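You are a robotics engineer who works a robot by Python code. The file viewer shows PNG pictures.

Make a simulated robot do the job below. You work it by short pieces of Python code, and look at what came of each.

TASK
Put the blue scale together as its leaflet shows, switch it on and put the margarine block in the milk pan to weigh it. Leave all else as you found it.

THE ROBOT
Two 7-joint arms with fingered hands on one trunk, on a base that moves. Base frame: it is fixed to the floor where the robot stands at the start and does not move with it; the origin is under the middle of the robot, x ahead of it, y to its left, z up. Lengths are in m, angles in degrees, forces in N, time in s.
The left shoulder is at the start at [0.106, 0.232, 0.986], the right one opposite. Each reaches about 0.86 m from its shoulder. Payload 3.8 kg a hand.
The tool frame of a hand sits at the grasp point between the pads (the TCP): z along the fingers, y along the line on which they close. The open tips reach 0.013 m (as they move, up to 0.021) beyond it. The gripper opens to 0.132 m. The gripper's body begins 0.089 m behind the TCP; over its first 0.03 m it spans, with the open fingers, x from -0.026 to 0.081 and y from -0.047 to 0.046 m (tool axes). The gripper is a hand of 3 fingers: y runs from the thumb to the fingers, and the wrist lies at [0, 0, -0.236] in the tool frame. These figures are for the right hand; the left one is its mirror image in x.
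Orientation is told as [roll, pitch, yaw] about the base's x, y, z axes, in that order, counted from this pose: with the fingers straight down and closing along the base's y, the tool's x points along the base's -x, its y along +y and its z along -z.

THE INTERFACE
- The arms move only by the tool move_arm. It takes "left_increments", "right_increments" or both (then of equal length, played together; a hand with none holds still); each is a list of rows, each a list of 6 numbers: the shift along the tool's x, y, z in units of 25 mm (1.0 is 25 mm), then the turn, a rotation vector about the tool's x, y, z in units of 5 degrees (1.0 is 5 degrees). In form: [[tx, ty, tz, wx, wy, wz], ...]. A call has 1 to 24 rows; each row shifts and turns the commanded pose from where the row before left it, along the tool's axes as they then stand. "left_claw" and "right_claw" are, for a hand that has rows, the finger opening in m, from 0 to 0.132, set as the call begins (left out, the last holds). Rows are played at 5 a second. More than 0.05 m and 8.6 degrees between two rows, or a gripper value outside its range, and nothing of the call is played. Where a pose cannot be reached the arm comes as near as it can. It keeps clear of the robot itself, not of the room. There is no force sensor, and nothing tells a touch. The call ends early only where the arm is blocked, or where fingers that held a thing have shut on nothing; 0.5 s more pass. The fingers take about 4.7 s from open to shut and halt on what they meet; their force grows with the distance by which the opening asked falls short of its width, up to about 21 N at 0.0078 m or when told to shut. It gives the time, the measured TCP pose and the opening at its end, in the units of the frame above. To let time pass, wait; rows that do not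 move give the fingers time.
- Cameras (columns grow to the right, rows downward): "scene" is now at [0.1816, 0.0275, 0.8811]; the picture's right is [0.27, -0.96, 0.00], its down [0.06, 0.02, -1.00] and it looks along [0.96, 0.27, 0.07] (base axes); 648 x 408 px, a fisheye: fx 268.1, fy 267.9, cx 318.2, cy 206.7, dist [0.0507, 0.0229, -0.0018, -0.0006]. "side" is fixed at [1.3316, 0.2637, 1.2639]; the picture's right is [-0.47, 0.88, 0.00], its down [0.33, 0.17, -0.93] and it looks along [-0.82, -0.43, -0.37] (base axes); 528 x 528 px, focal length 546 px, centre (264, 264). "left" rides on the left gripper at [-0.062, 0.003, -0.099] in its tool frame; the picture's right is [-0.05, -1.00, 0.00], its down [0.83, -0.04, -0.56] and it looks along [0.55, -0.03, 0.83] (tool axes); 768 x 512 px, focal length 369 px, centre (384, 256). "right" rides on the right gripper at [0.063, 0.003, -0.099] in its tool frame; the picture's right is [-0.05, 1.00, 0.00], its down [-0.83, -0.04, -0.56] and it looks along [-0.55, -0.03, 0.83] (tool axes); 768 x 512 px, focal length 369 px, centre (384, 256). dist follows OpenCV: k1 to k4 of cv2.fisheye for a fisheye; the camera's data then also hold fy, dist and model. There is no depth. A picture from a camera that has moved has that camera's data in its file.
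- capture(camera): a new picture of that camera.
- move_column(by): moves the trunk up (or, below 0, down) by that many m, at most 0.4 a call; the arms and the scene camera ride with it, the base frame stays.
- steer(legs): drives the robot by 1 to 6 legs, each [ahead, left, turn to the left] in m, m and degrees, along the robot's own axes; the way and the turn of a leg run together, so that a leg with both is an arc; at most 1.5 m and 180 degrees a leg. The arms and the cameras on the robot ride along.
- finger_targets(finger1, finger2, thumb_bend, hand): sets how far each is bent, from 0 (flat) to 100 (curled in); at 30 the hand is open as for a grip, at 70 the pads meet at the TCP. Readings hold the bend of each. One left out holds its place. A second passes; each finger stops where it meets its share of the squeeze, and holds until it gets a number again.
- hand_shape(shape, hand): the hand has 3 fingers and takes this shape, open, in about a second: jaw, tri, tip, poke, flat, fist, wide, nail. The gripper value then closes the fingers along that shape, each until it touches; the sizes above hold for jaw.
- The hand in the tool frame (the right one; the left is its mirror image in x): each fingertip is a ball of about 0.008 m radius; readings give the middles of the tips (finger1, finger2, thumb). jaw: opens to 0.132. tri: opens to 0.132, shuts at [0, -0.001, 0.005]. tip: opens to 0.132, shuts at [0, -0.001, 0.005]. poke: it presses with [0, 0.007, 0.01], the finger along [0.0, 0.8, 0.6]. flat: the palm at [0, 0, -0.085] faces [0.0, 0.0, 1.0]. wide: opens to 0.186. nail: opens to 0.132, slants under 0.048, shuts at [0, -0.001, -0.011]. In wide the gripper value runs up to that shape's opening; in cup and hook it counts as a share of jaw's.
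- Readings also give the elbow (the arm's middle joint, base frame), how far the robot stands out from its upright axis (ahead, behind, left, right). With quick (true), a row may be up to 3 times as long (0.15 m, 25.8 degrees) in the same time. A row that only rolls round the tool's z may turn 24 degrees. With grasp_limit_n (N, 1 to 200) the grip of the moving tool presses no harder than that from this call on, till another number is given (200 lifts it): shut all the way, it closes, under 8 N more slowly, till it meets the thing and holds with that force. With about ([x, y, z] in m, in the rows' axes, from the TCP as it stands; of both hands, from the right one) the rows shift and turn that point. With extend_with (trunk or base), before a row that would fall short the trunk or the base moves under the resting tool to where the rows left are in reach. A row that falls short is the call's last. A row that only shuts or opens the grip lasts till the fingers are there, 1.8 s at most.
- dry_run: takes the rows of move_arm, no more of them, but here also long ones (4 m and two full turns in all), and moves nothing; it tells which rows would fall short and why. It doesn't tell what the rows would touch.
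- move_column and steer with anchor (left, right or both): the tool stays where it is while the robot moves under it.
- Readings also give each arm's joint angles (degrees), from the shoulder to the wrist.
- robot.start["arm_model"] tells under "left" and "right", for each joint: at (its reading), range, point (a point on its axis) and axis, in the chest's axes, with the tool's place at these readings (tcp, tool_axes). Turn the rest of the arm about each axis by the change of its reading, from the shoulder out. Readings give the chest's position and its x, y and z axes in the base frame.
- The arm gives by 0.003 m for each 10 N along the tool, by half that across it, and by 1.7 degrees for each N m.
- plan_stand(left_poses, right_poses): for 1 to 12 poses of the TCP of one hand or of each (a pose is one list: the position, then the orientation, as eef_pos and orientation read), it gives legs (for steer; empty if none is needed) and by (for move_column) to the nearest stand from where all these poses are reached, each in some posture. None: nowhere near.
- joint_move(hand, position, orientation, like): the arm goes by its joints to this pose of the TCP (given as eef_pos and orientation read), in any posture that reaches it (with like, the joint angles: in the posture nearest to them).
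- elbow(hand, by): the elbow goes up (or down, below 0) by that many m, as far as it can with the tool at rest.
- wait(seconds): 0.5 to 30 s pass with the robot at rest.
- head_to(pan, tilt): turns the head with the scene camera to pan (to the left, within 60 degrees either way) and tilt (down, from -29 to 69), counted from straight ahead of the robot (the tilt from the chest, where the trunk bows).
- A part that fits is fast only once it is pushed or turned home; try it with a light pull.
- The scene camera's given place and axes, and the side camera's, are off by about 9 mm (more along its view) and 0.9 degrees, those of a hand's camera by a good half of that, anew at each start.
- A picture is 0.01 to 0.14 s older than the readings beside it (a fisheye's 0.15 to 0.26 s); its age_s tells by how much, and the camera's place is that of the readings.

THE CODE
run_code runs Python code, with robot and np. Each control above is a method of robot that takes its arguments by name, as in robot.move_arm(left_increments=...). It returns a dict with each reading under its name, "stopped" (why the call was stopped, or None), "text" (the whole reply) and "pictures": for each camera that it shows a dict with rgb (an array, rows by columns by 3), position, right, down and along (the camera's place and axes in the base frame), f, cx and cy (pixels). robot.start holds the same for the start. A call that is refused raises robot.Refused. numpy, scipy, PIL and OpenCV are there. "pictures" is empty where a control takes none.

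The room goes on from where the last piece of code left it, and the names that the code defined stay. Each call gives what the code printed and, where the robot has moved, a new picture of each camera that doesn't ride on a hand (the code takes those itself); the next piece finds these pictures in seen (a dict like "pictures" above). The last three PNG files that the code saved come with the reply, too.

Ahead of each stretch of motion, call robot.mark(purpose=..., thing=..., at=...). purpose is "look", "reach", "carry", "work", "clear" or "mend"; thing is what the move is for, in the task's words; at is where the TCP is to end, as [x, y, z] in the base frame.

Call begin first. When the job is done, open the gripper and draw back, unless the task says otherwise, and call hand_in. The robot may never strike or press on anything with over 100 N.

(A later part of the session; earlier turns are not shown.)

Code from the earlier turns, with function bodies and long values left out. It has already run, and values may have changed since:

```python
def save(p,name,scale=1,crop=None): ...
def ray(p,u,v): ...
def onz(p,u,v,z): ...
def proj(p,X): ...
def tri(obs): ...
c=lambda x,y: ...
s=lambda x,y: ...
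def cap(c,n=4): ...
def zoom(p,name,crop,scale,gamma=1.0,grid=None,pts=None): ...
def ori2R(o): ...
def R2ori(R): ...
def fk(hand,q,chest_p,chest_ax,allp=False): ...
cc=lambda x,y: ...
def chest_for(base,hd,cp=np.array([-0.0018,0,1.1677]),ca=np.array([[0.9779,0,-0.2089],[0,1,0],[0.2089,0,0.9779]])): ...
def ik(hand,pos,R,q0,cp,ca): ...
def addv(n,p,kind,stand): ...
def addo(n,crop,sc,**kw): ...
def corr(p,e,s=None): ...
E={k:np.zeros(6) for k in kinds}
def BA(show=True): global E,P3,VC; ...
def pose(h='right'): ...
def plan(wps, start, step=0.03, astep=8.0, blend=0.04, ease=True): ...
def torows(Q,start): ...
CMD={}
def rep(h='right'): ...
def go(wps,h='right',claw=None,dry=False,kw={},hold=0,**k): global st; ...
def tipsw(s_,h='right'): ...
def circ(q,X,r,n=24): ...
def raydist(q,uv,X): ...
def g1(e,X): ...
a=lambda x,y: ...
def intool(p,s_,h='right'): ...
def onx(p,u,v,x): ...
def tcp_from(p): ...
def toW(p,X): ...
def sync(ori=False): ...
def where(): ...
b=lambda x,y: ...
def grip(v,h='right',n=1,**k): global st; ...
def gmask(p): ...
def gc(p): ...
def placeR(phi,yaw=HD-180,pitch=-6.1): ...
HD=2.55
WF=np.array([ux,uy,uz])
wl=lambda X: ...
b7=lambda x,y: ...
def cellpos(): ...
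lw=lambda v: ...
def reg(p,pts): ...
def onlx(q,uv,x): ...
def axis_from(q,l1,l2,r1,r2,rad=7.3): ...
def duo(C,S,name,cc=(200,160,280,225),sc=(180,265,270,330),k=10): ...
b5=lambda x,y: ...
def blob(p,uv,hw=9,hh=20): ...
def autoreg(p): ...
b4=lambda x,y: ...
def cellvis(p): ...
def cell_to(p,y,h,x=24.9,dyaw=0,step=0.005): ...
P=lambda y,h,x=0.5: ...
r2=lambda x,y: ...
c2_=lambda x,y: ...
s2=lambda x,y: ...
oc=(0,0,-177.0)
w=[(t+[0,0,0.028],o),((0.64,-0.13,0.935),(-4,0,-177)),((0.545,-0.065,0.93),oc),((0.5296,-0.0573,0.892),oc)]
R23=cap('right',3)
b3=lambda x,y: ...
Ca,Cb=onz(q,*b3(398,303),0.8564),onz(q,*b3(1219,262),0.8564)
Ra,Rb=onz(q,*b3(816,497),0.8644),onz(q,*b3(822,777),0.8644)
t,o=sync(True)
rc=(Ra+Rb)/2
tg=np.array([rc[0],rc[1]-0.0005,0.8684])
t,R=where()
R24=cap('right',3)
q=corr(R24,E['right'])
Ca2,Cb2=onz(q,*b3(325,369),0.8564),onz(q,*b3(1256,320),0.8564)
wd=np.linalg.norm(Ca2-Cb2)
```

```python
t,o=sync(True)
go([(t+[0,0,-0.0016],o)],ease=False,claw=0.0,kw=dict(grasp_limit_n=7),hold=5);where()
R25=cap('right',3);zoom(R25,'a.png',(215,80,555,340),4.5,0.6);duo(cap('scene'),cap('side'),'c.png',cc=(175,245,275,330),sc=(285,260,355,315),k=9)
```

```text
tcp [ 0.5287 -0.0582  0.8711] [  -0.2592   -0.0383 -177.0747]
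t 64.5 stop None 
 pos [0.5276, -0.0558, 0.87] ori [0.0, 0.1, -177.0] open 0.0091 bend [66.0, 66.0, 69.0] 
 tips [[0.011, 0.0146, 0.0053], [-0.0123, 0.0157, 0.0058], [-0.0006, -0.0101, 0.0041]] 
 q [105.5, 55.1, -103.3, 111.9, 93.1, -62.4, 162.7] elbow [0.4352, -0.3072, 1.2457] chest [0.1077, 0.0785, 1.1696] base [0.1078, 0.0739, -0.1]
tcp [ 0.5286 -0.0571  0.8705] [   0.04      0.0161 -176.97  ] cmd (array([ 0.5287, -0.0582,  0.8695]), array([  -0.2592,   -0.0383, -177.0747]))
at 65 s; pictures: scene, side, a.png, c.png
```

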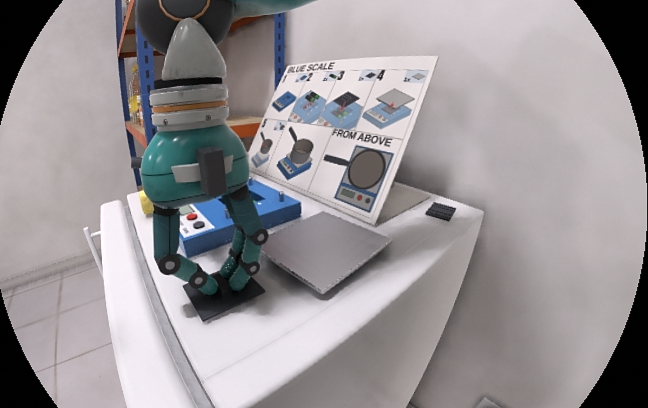

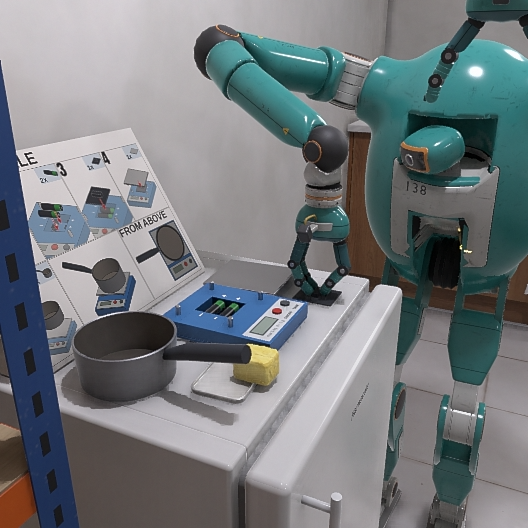

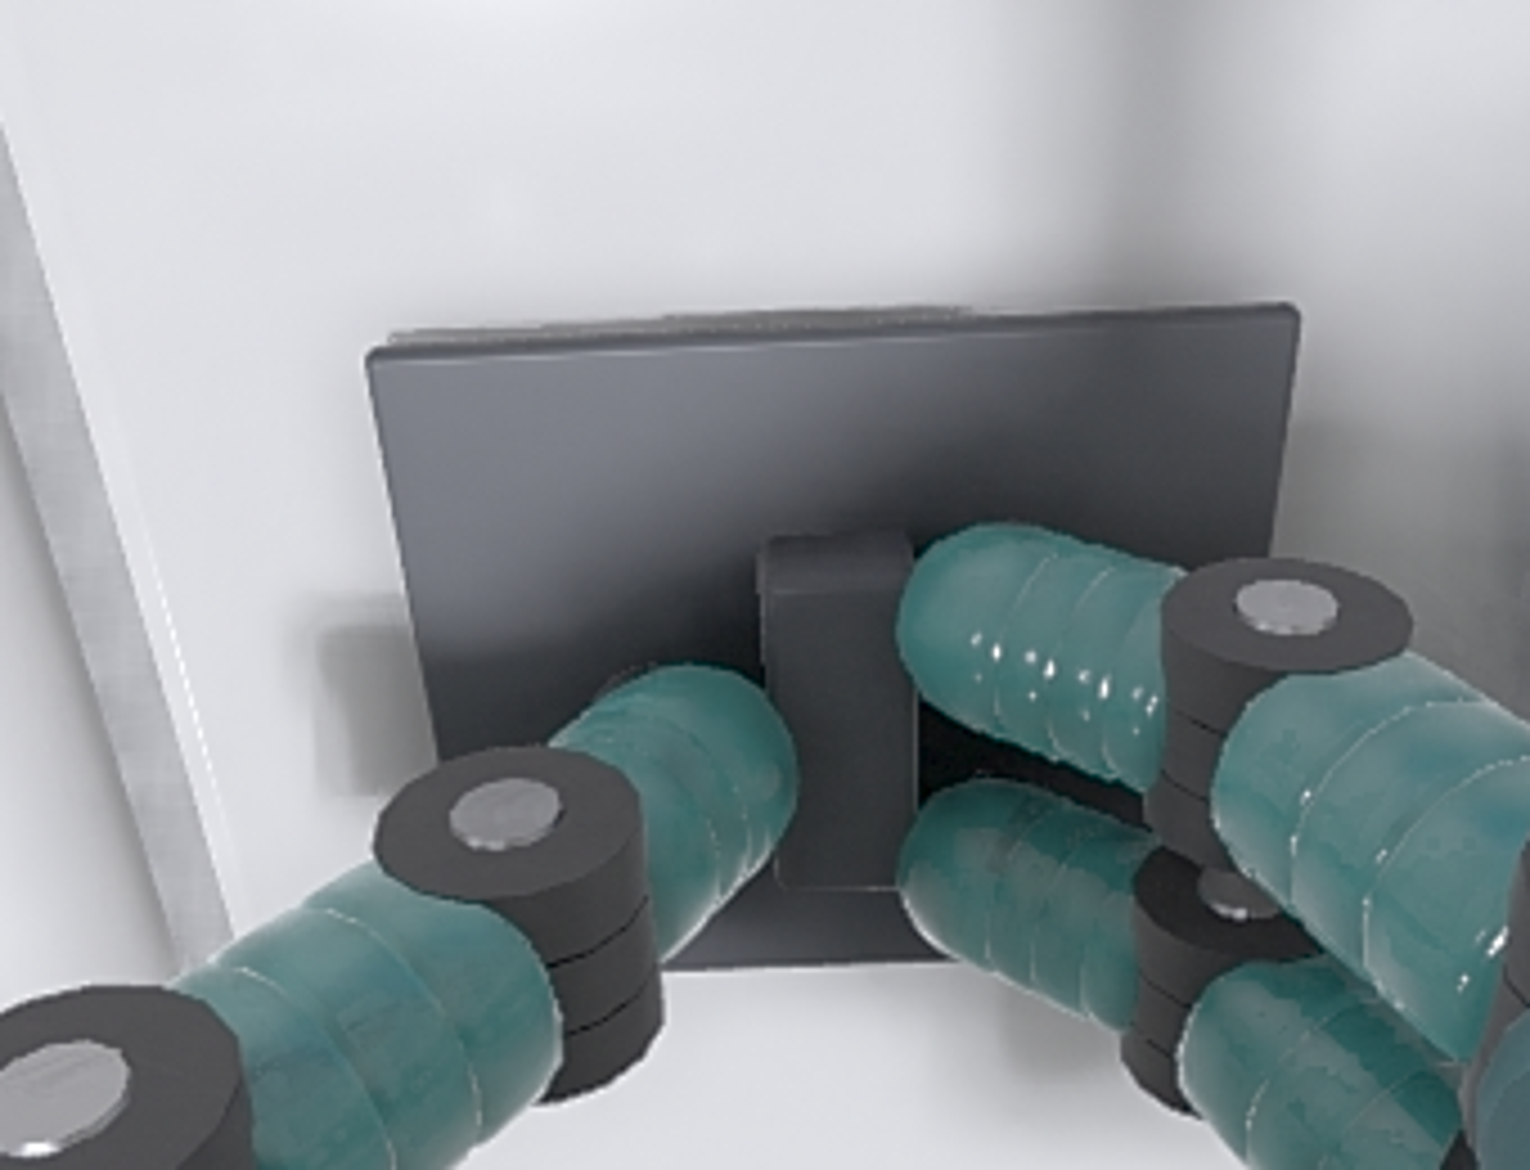

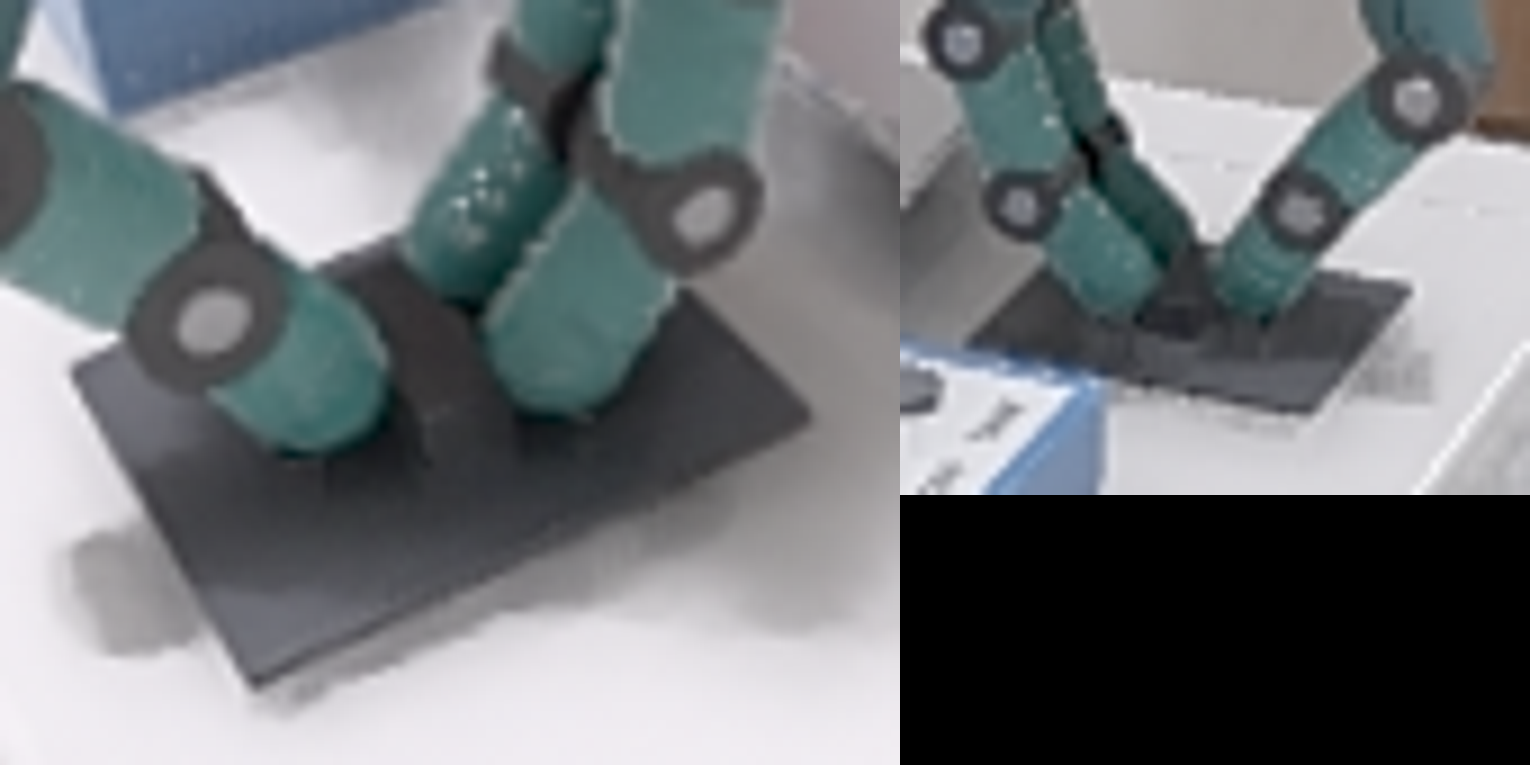

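```python
robot.mark(purpose='carry',thing='battery cover of the blue scale',at=[0.6882,-0.1555,0.896])
t,o=sync(True)
go([(t+[0,0,0.028],o)],step=0.007);where()
R26=cap('right',3);zoom(R26,'a.png',(215,80,555,340),4.5,0.6);duo(cap('scene'),cap('side'),'c.png',cc=(175,225,275,310),sc=(285,245,355,315),k=9)
```

```text
tcp [ 0.5286 -0.0571  0.8705] [   0.04      0.0161 -176.97  ]
t 66.0 stop None 
 pos [0.5277, -0.0583, 0.8949] ori [0.3, 0.0, -177.0] open 0.009 bend [66.0, 66.0, 69.0] 
 tips [[0.011, 0.0146, 0.0053], [-0.0123, 0.0157, 0.0058], [-0.0006, -0.0101, 0.0041]] 
 q [107.6, 56.8, -101.8, 112.8, 95.8, -65.0, 161.8] elbow [0.4273, -0.3082, 1.2589] chest [0.1079, 0.0783, 1.1696] base [0.1078, 0.0739, -0.1]
tcp [ 0.5293 -0.0594  0.8958] [   0.2929   -0.0561 -176.9883] cmd (array([ 0.5286, -0.0571,  0.8985]), array([   0.04  ,    0.0161, -176.97  ]))
at 66 s; pictures: scene, side, a.png, c.png
```

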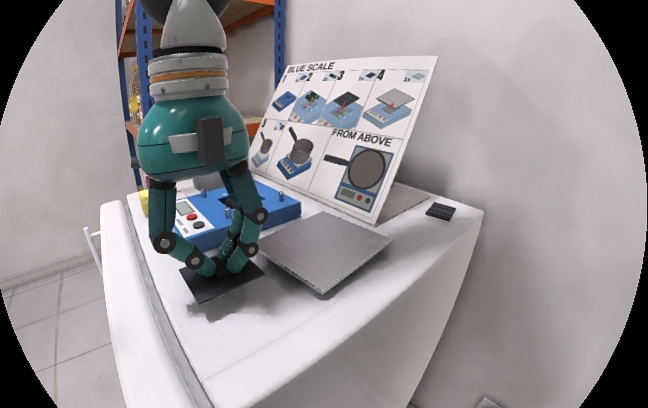

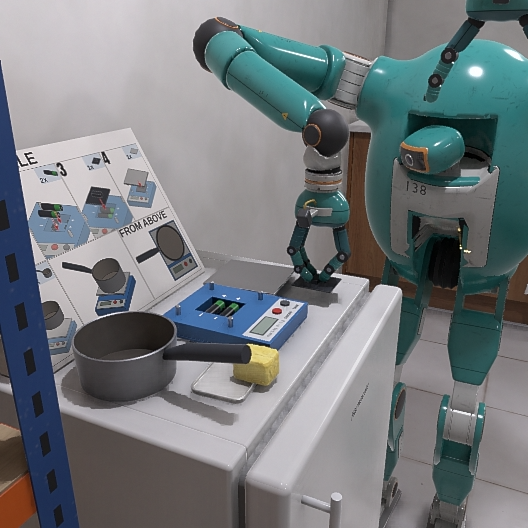

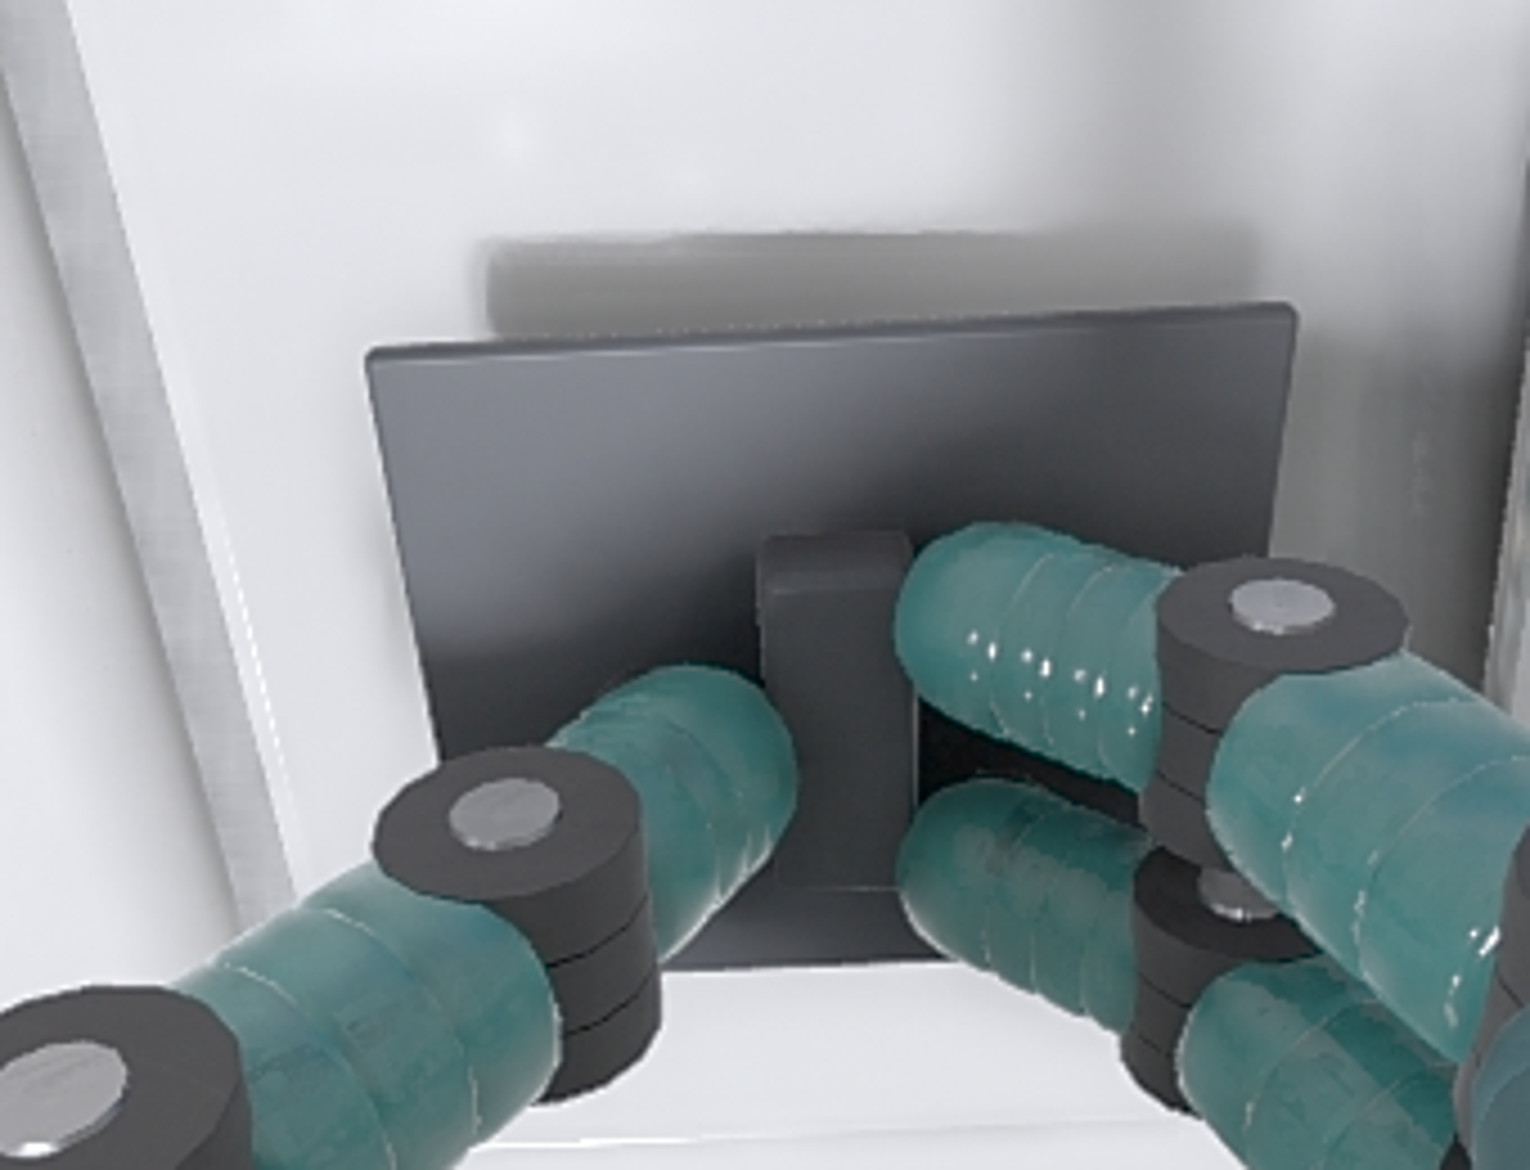

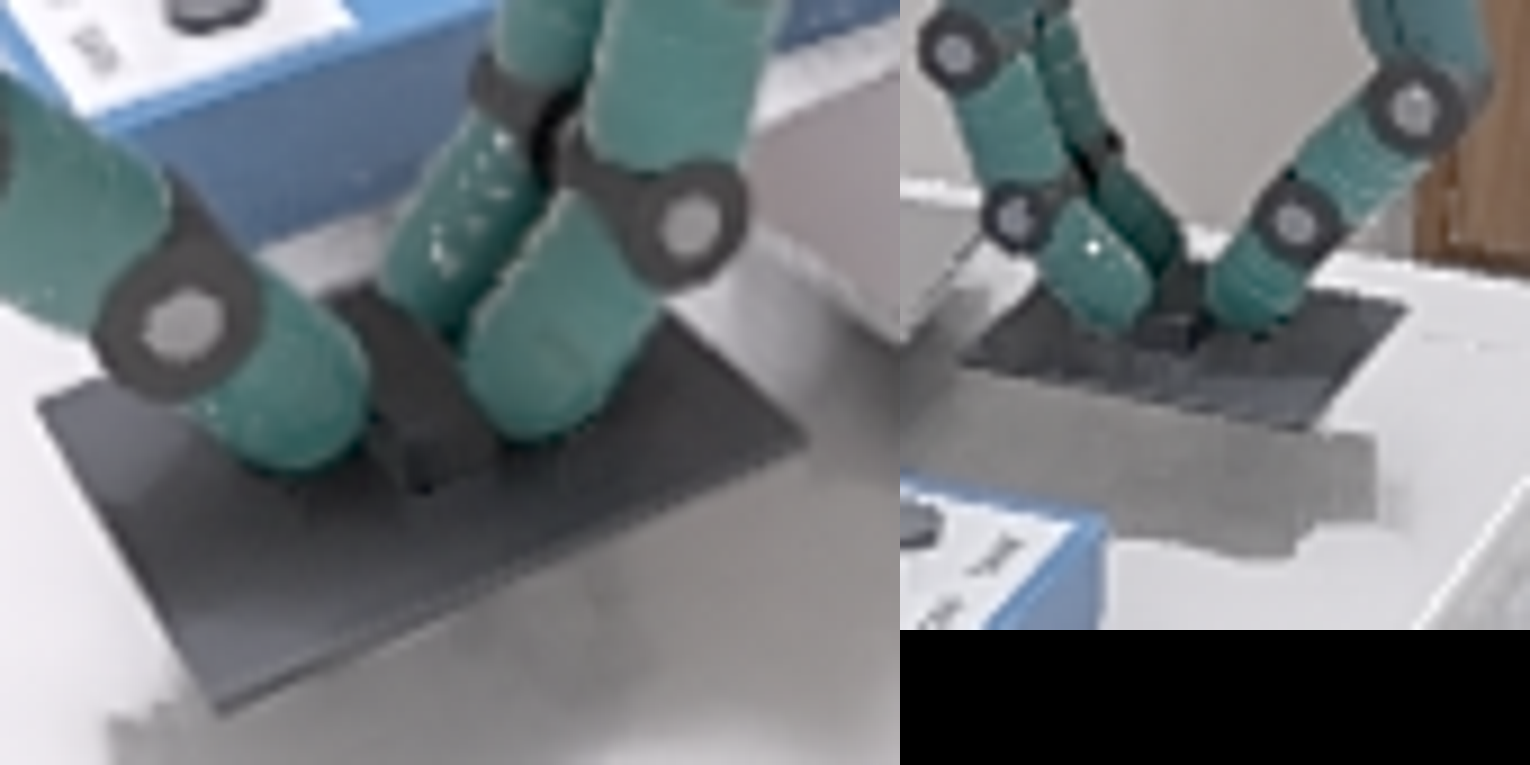

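```python
q=corr(R25,E['right']);t25,Rr25=tcp_from(R25)
cuv=[b3(366,368),b3(1300,320),b3(820,966)]
Cs=[onz(q,*uv,0.8564) for uv in cuv];print(Cs,np.linalg.norm(Cs[0]-Cs[1]))
ey=(Cs[0]-Cs[1]);ey/=np.linalg.norm(ey);ex=np.cross(ey,[0,0,1]);Lx=((Cs[0]+Cs[1])/2-Cs[2])@ex;cen=(Cs[0]+Cs[1])/2-ex*Lx/2
hd=np.degrees(np.arctan2(ex[1],ex[0]));print(Lx,cen,hd)
cT=[Rr25.T@(X-t25) for X in (cen,Cs[0],Cs[1])]
ocp=R2ori(Rr25)+[0,0,HD-hd];tp=lw([0,0,12])-ori2R(ocp)@cT[0];print(tp,ocp)
t,o=sync(True)
go([((0.54,-0.065,0.936),ocp),((tp[0]-0.002,tp[1]+0.001,0.940),ocp),(tp-[0.001,0,0],ocp)],step=0.02,blend=0.018)
def covervis(p):
    q=autoreg(p);dq=q['position']-corr(p,E['right'])['position'];t,R=tcp_from(p)
    X=[wl(t+dq+R@c_) for c_ in cT];print('cover',X);return X
R27=cap('right',3);covervis(R27);zoom(R27,'a.png',(215,80,555,340),4.5,0.6);duo(cap('scene'),cap('side'),'c.png')
```

```text
[array([ 0.5577, -0.0241,  0.8564]), array([ 0.561 , -0.0941,  0.8564]), array([ 0.4989, -0.0594,  0.8564])] 0.07005652086538028
0.06037684263967438 [ 0.5292 -0.0605  0.8564] 2.722902871722898
[ 0.6876 -0.1544  0.9062] [   0.04      0.0161 -177.1429]
tcp [ 0.5293 -0.0594  0.8958] [   0.2929   -0.0561 -176.9883]
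t 69.2 stop None 
 pos [0.6856, -0.153, 0.9034] ori [0.3, 0.0, -177.0] open 0.009 bend [66.0, 66.0, 69.0] 
 tips [[0.011, 0.0146, 0.0053], [-0.0123, 0.0157, 0.0058], [-0.0006, -0.0101, 0.0041]] 
 q [102.6, 53.1, -99.2, 72.5, 106.8, -71.8, 123.8] elbow [0.4415, -0.2964, 1.2294] chest [0.1096, 0.0765, 1.1686] base [0.1078, 0.0739, -0.1]
reg [-0.3911  0.0515 -0.8946] 0.3007639954680599
cover [array([-0.66,  0.97,  8.78]), array([29.42, 36.1 ,  8.7 ]), array([ 29.64, -33.96,   8.86])]
at 69 s; pictures: scene, side, a.png, c.png
```

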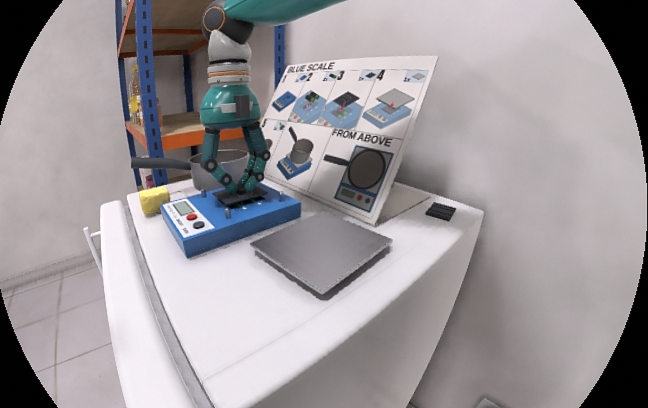

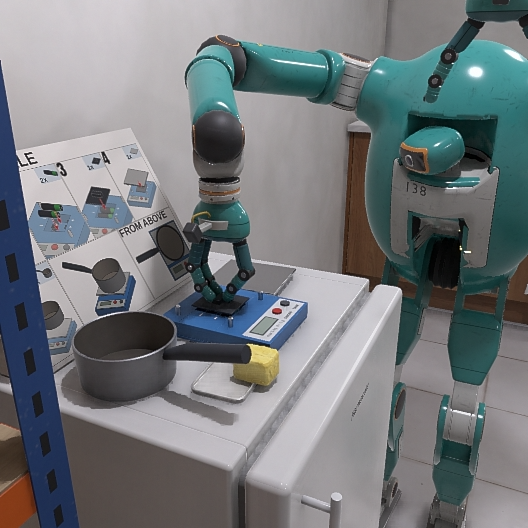

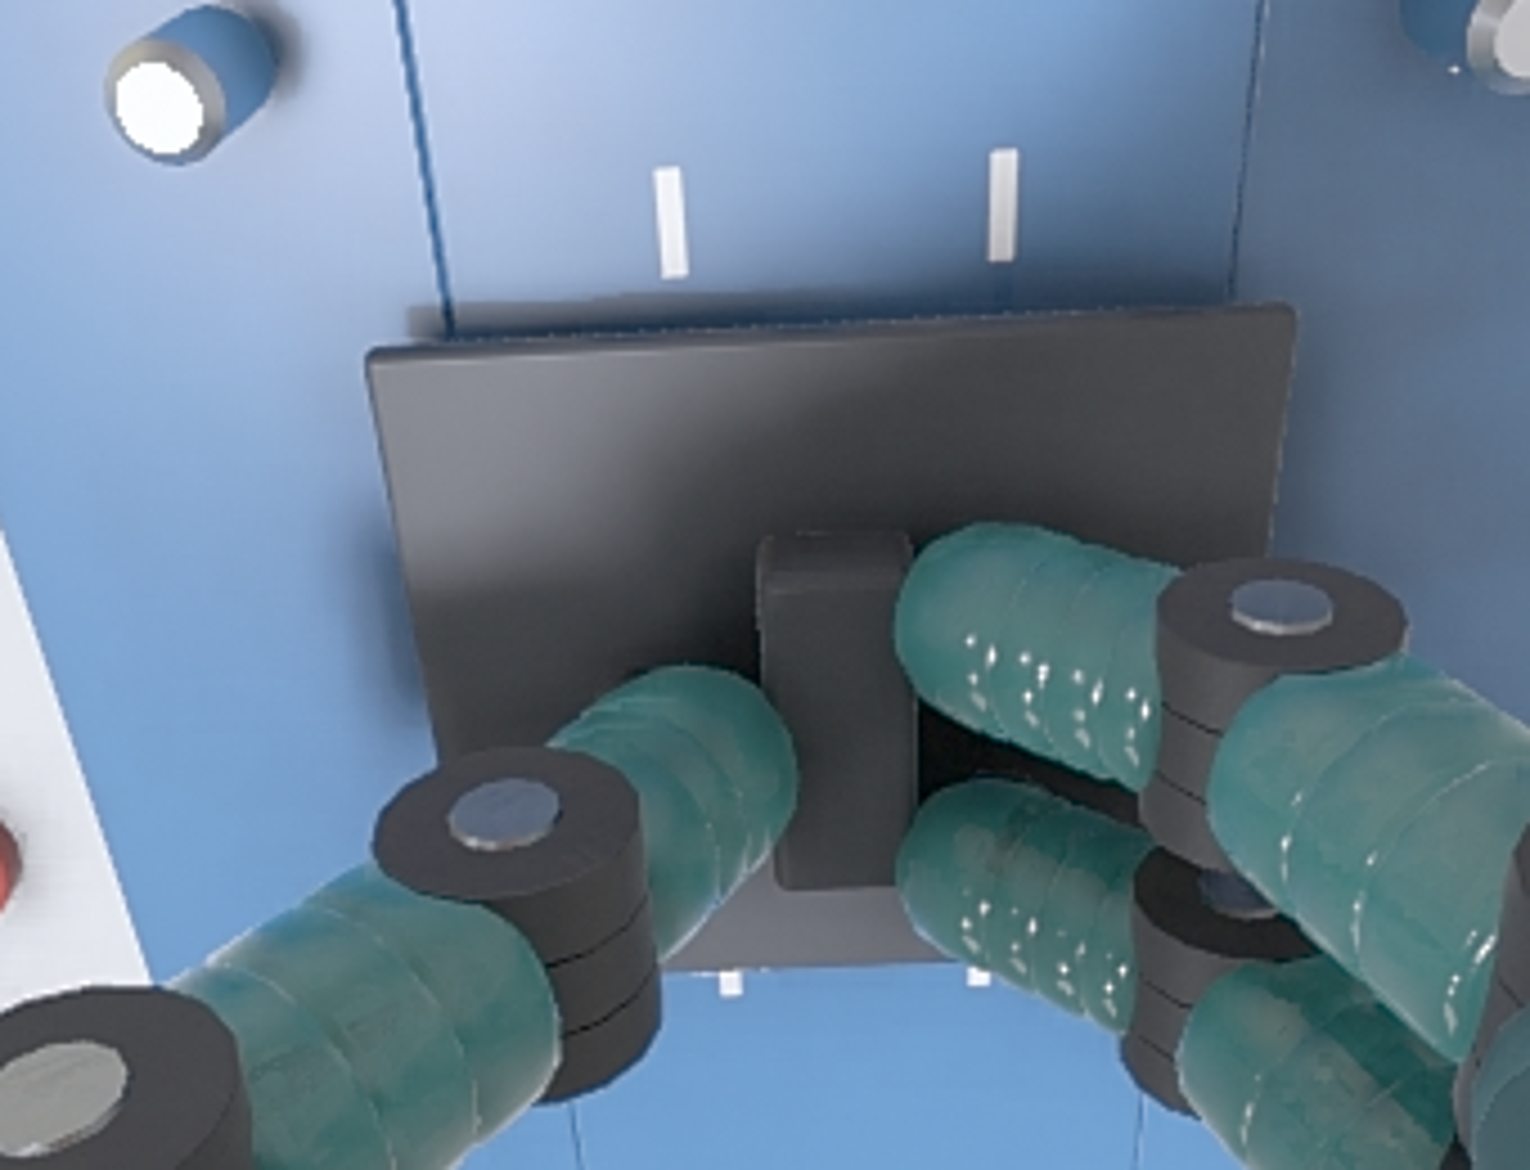

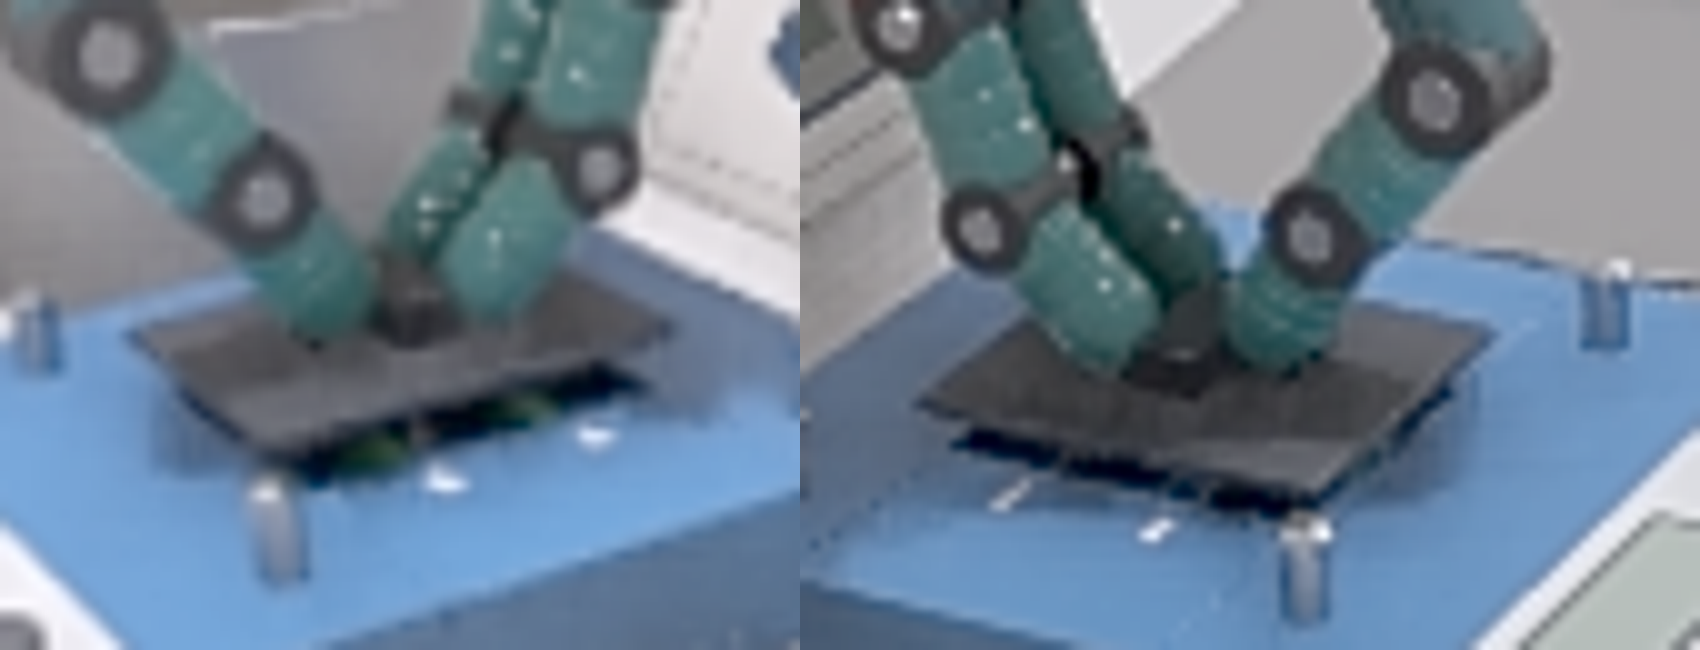

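```python
t,o=sync(True)
d=WF.T@np.array([0.0005,-0.0009,0]);o2=o+[0,0,-0.15]
go([(t+d+[0,0,-0.002],o2),(t+d+[0,0,-0.0068],o2)],step=0.0025,blend=0.0005,ease=False);where()
R28=cap('right',3);covervis(R28);zoom(R28,'a.png',(215,80,555,340),4.5,0.6);duo(cap('scene'),cap('side'),'c.png')
```

```text
tcp [ 0.6873 -0.1535  0.9039] [   0.166     0.0253 -176.9558]
t 70.3 stop None 
 pos [0.6861, -0.1546, 0.8979] ori [0.0, 0.1, -177.1] open 0.009 bend [66.0, 66.0, 69.0] 
 tips [[0.011, 0.0146, 0.0053], [-0.0123, 0.0157, 0.0058], [-0.0006, -0.0101, 0.0041]] 
 q [101.8, 53.2, -99.1, 72.4, 106.5, -70.9, 123.5] elbow [0.4406, -0.3029, 1.224] chest [0.1091, 0.0765, 1.1687] base [0.1078, 0.0739, -0.1]
tcp [ 0.6875 -0.1546  0.8981] [  -0.1069    0.1146 -176.8902] cmd (array([ 0.6878, -0.1544,  0.8971]), array([   0.166 ,    0.0253, -177.1058]))
reg [-0.4957 -0.0212 -0.9275] 0.44396119586127725
cover [array([-0.56, -0.13,  2.95]), array([29.47, 35.03,  3.09]), array([ 29.78, -35.02,   2.91])]
at 70 s; pictures: scene, side, a.png, c.png
```

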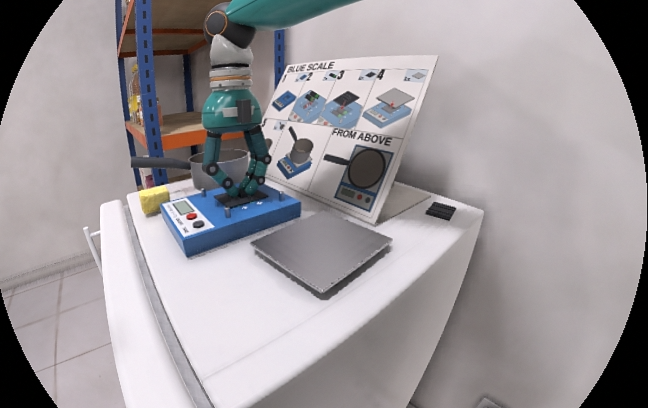

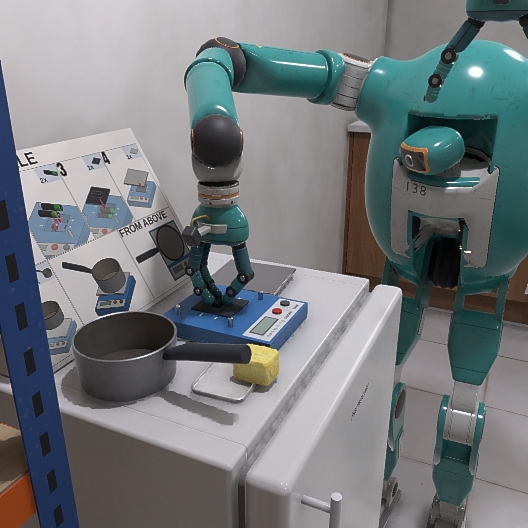

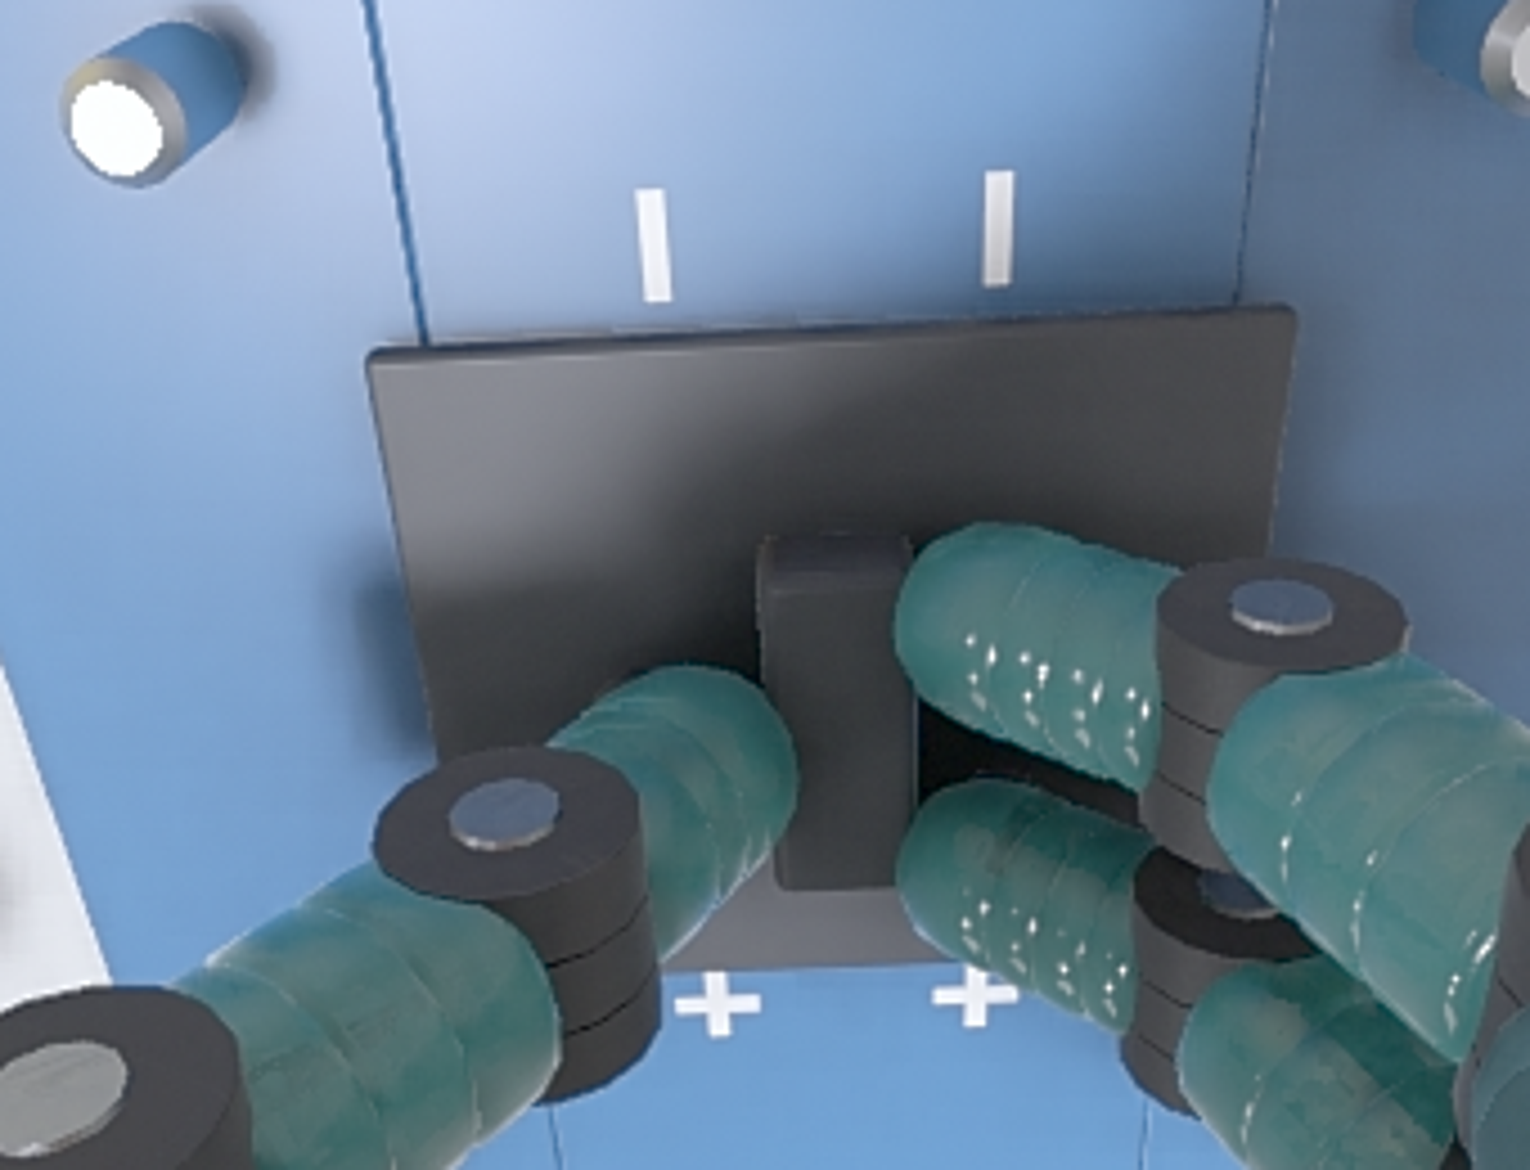

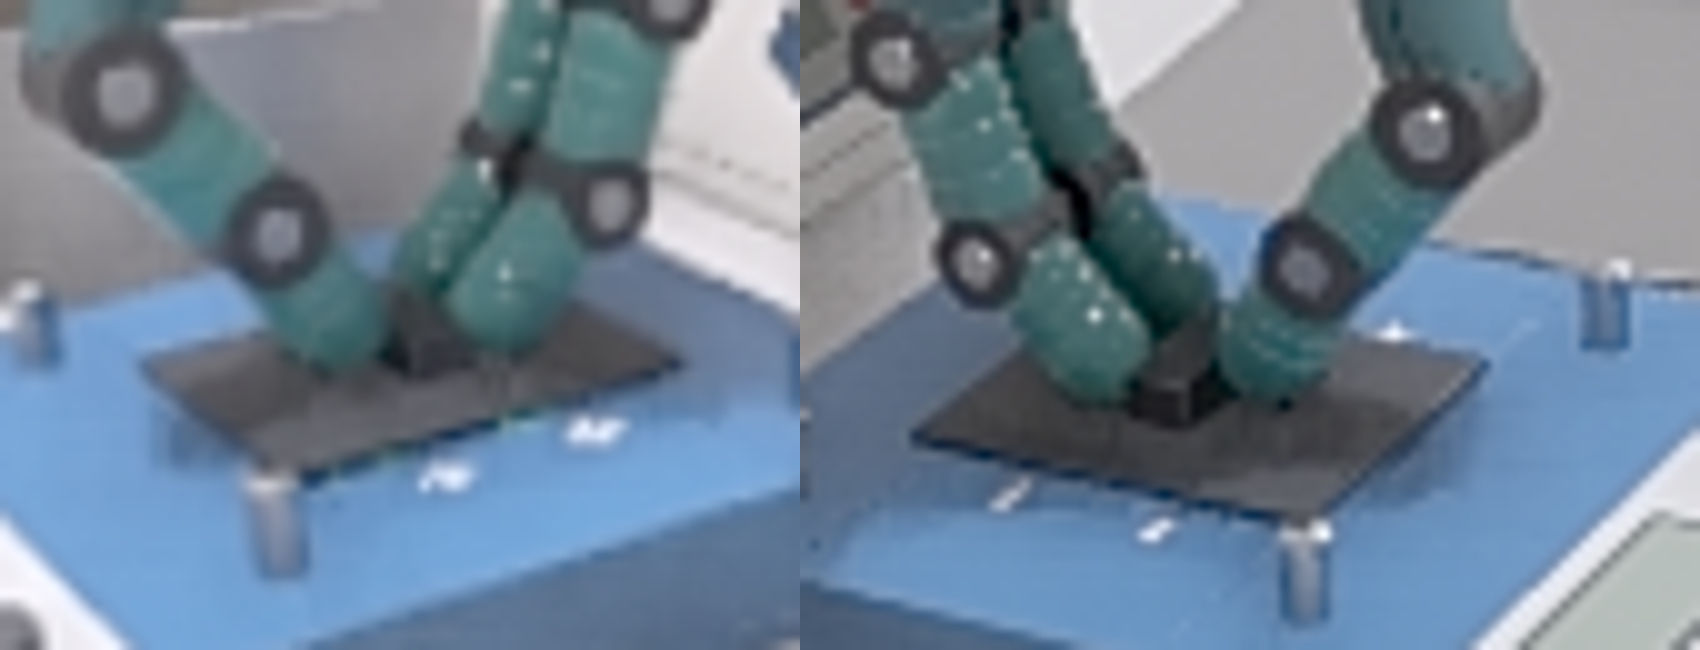

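```python
robot.mark(purpose='work',thing='battery cover of the blue scale',at=[0.688,-0.1545,0.895])
tc,oc_=CMD['right']
go([(tc+[0.0003,0,-0.0065],oc_)],step=0.002,ease=False);where()
R29=cap('right',3);covervis(R29);zoom(R29,'a.png',(215,80,555,340),4.5,0.6);duo(cap('scene'),cap('side'),'c.png')
```

```text
t 71.3 stop None 
 pos [0.6865, -0.1542, 0.8959] ori [0.0, 0.2, -177.2] open 0.0085 bend [66.0, 66.0, 69.0] 
 tips [[0.011, 0.0146, 0.0053], [-0.0123, 0.0157, 0.0058], [-0.0006, -0.0101, 0.0041]] 
 q [101.4, 53.0, -99.0, 72.1, 106.4, -70.8, 123.4] elbow [0.4409, -0.3007, 1.2199] chest [0.1061, 0.0785, 1.1688] base [0.1077, 0.0739, -0.1]
tcp [ 0.6866 -0.1545  0.8973] [  -0.2024    0.137  -177.0162] cmd (array([ 0.6881, -0.1544,  0.8906]), array([   0.166 ,    0.0253, -177.1058]))
reg [-0.127  -0.2795 -1.4031] 0.30976144115436455
cover [array([-1.07, -0.24,  1.65]), array([29.04, 34.86,  1.86]), array([ 29.2 , -35.2 ,   1.56])]
at 71 s; pictures: scene, side, a.png, c.png
```

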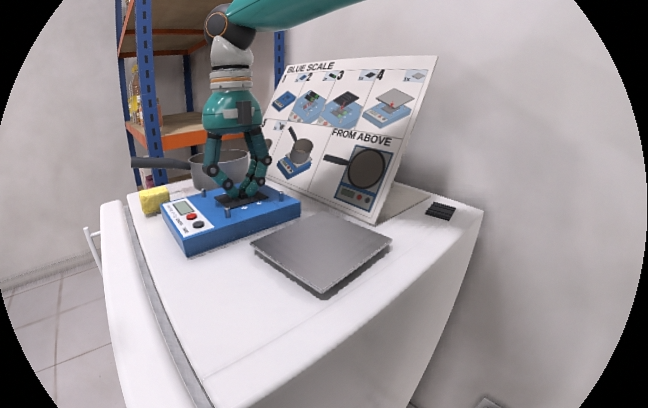

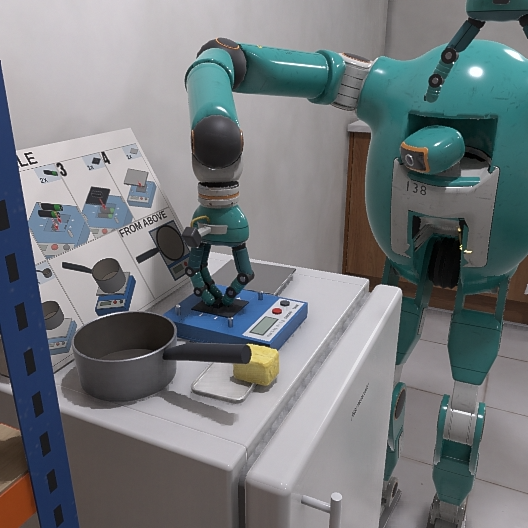

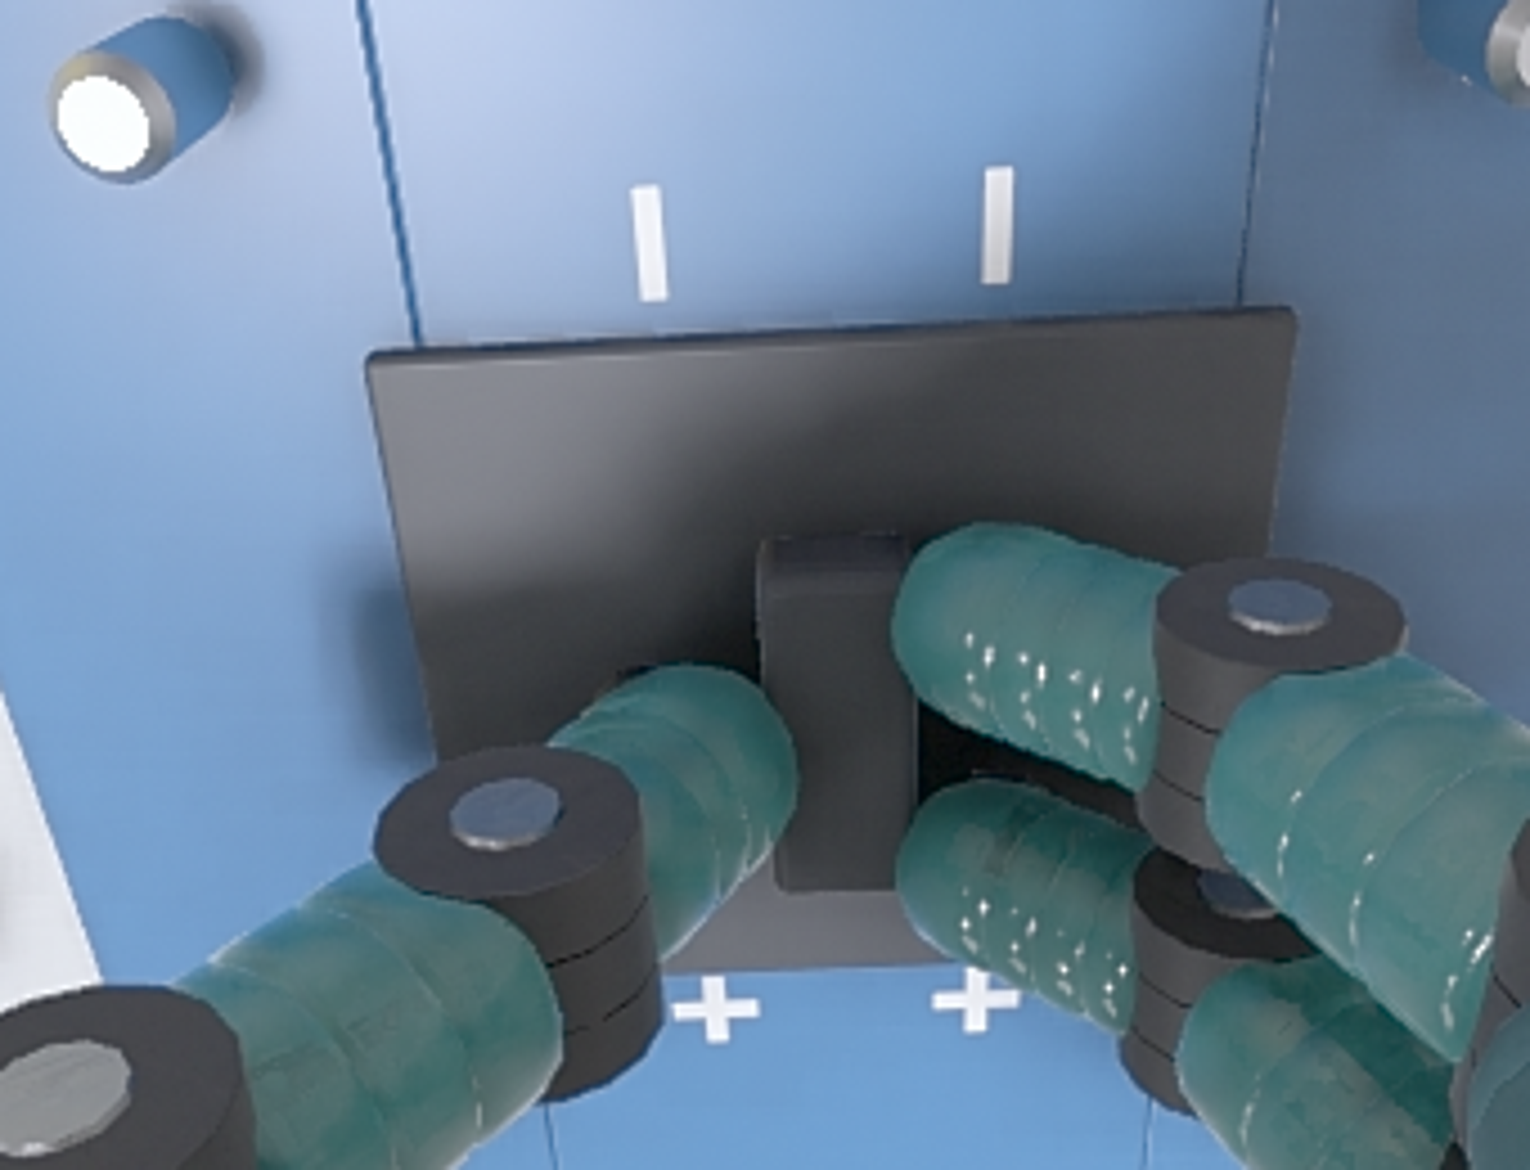

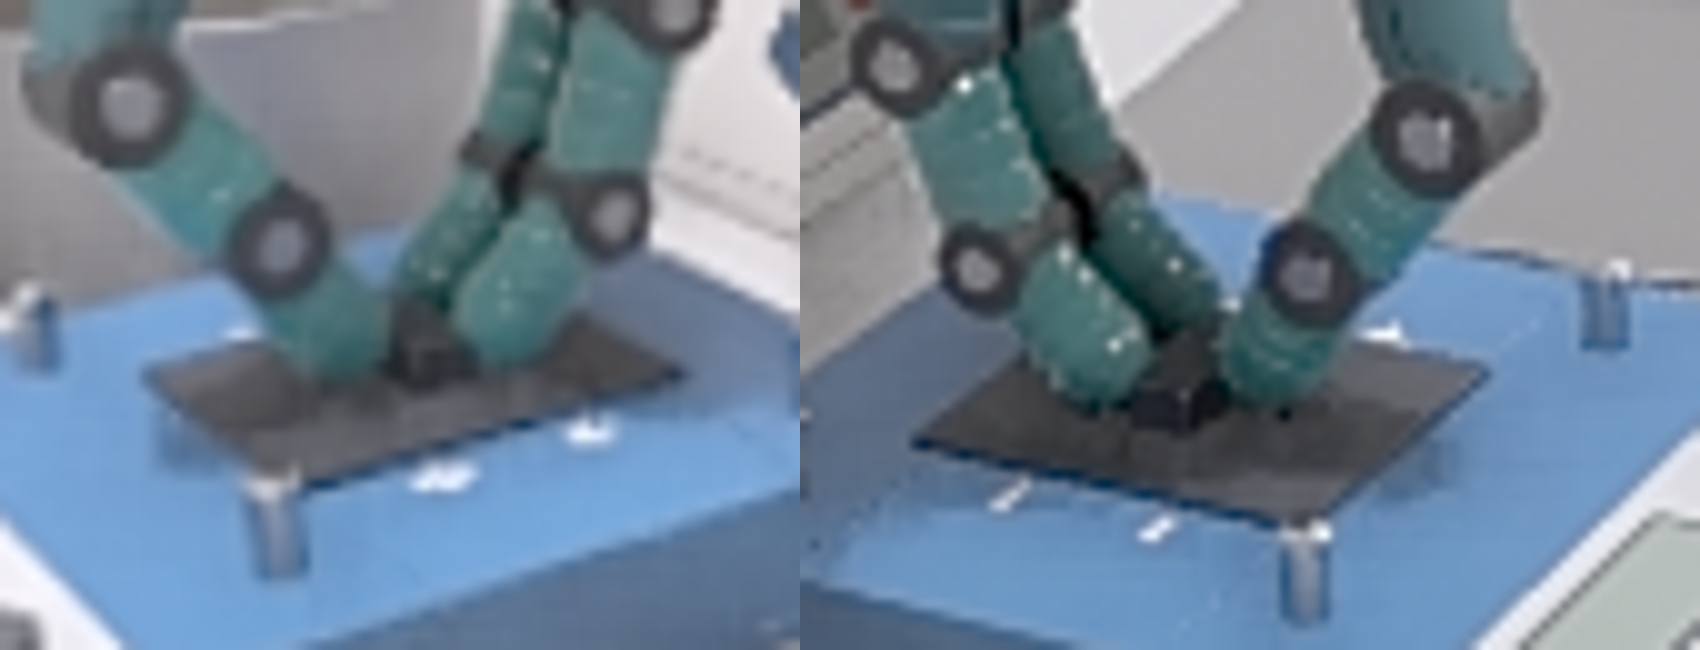

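```python
q29=autoreg(R29)
print(wl(tri([(q29,*b3(1298,324)),(VC['S'],180+110/10,265+439/10)])[0]))
tc,oc_=CMD['right']
go([(tc+[0,0,0.0095],oc_)],step=0.0033,ease=False);where()
R30=cap('right',3);covervis(R30);zoom(R30,'a.png',(215,80,555,340),4.5,0.6);duo(cap('scene'),cap('side'),'c.png')
```

```text
reg [-0.127  -0.2795 -1.4031] 0.30976144115436455
[ 29.24 -35.33   1.96]
t 72.4 stop None 
 pos [0.6872, -0.1556, 0.9027] ori [0.0, 0.4, -177.0] open 0.0062 bend [68.0, 69.0, 72.0] 
 tips [[0.0113, 0.0105, 0.0042], [-0.0116, 0.0116, 0.004], [0.0004, -0.0058, 0.0033]] 
 q [102.0, 53.4, -98.7, 72.5, 106.4, -71.3, 123.6] elbow [0.4423, -0.3038, 1.2226] chest [0.1078, 0.0791, 1.1683] base [0.1078, 0.0739, -0.1]
tcp [ 0.6875 -0.1552  0.9021] [  -0.0866    0.4222 -177.0367] cmd (array([ 0.6881, -0.1544,  0.9001]), array([   0.166 ,    0.0253, -177.1058]))
reg [-0.603  -0.0901 -0.758 ] 0.2815198972087387
cover [array([-0.6 , -0.85,  7.09]), array([29.52, 34.24,  7.38]), array([ 29.66, -35.82,   7.22])]
at 72 s; pictures: scene, side, a.png, c.png
```

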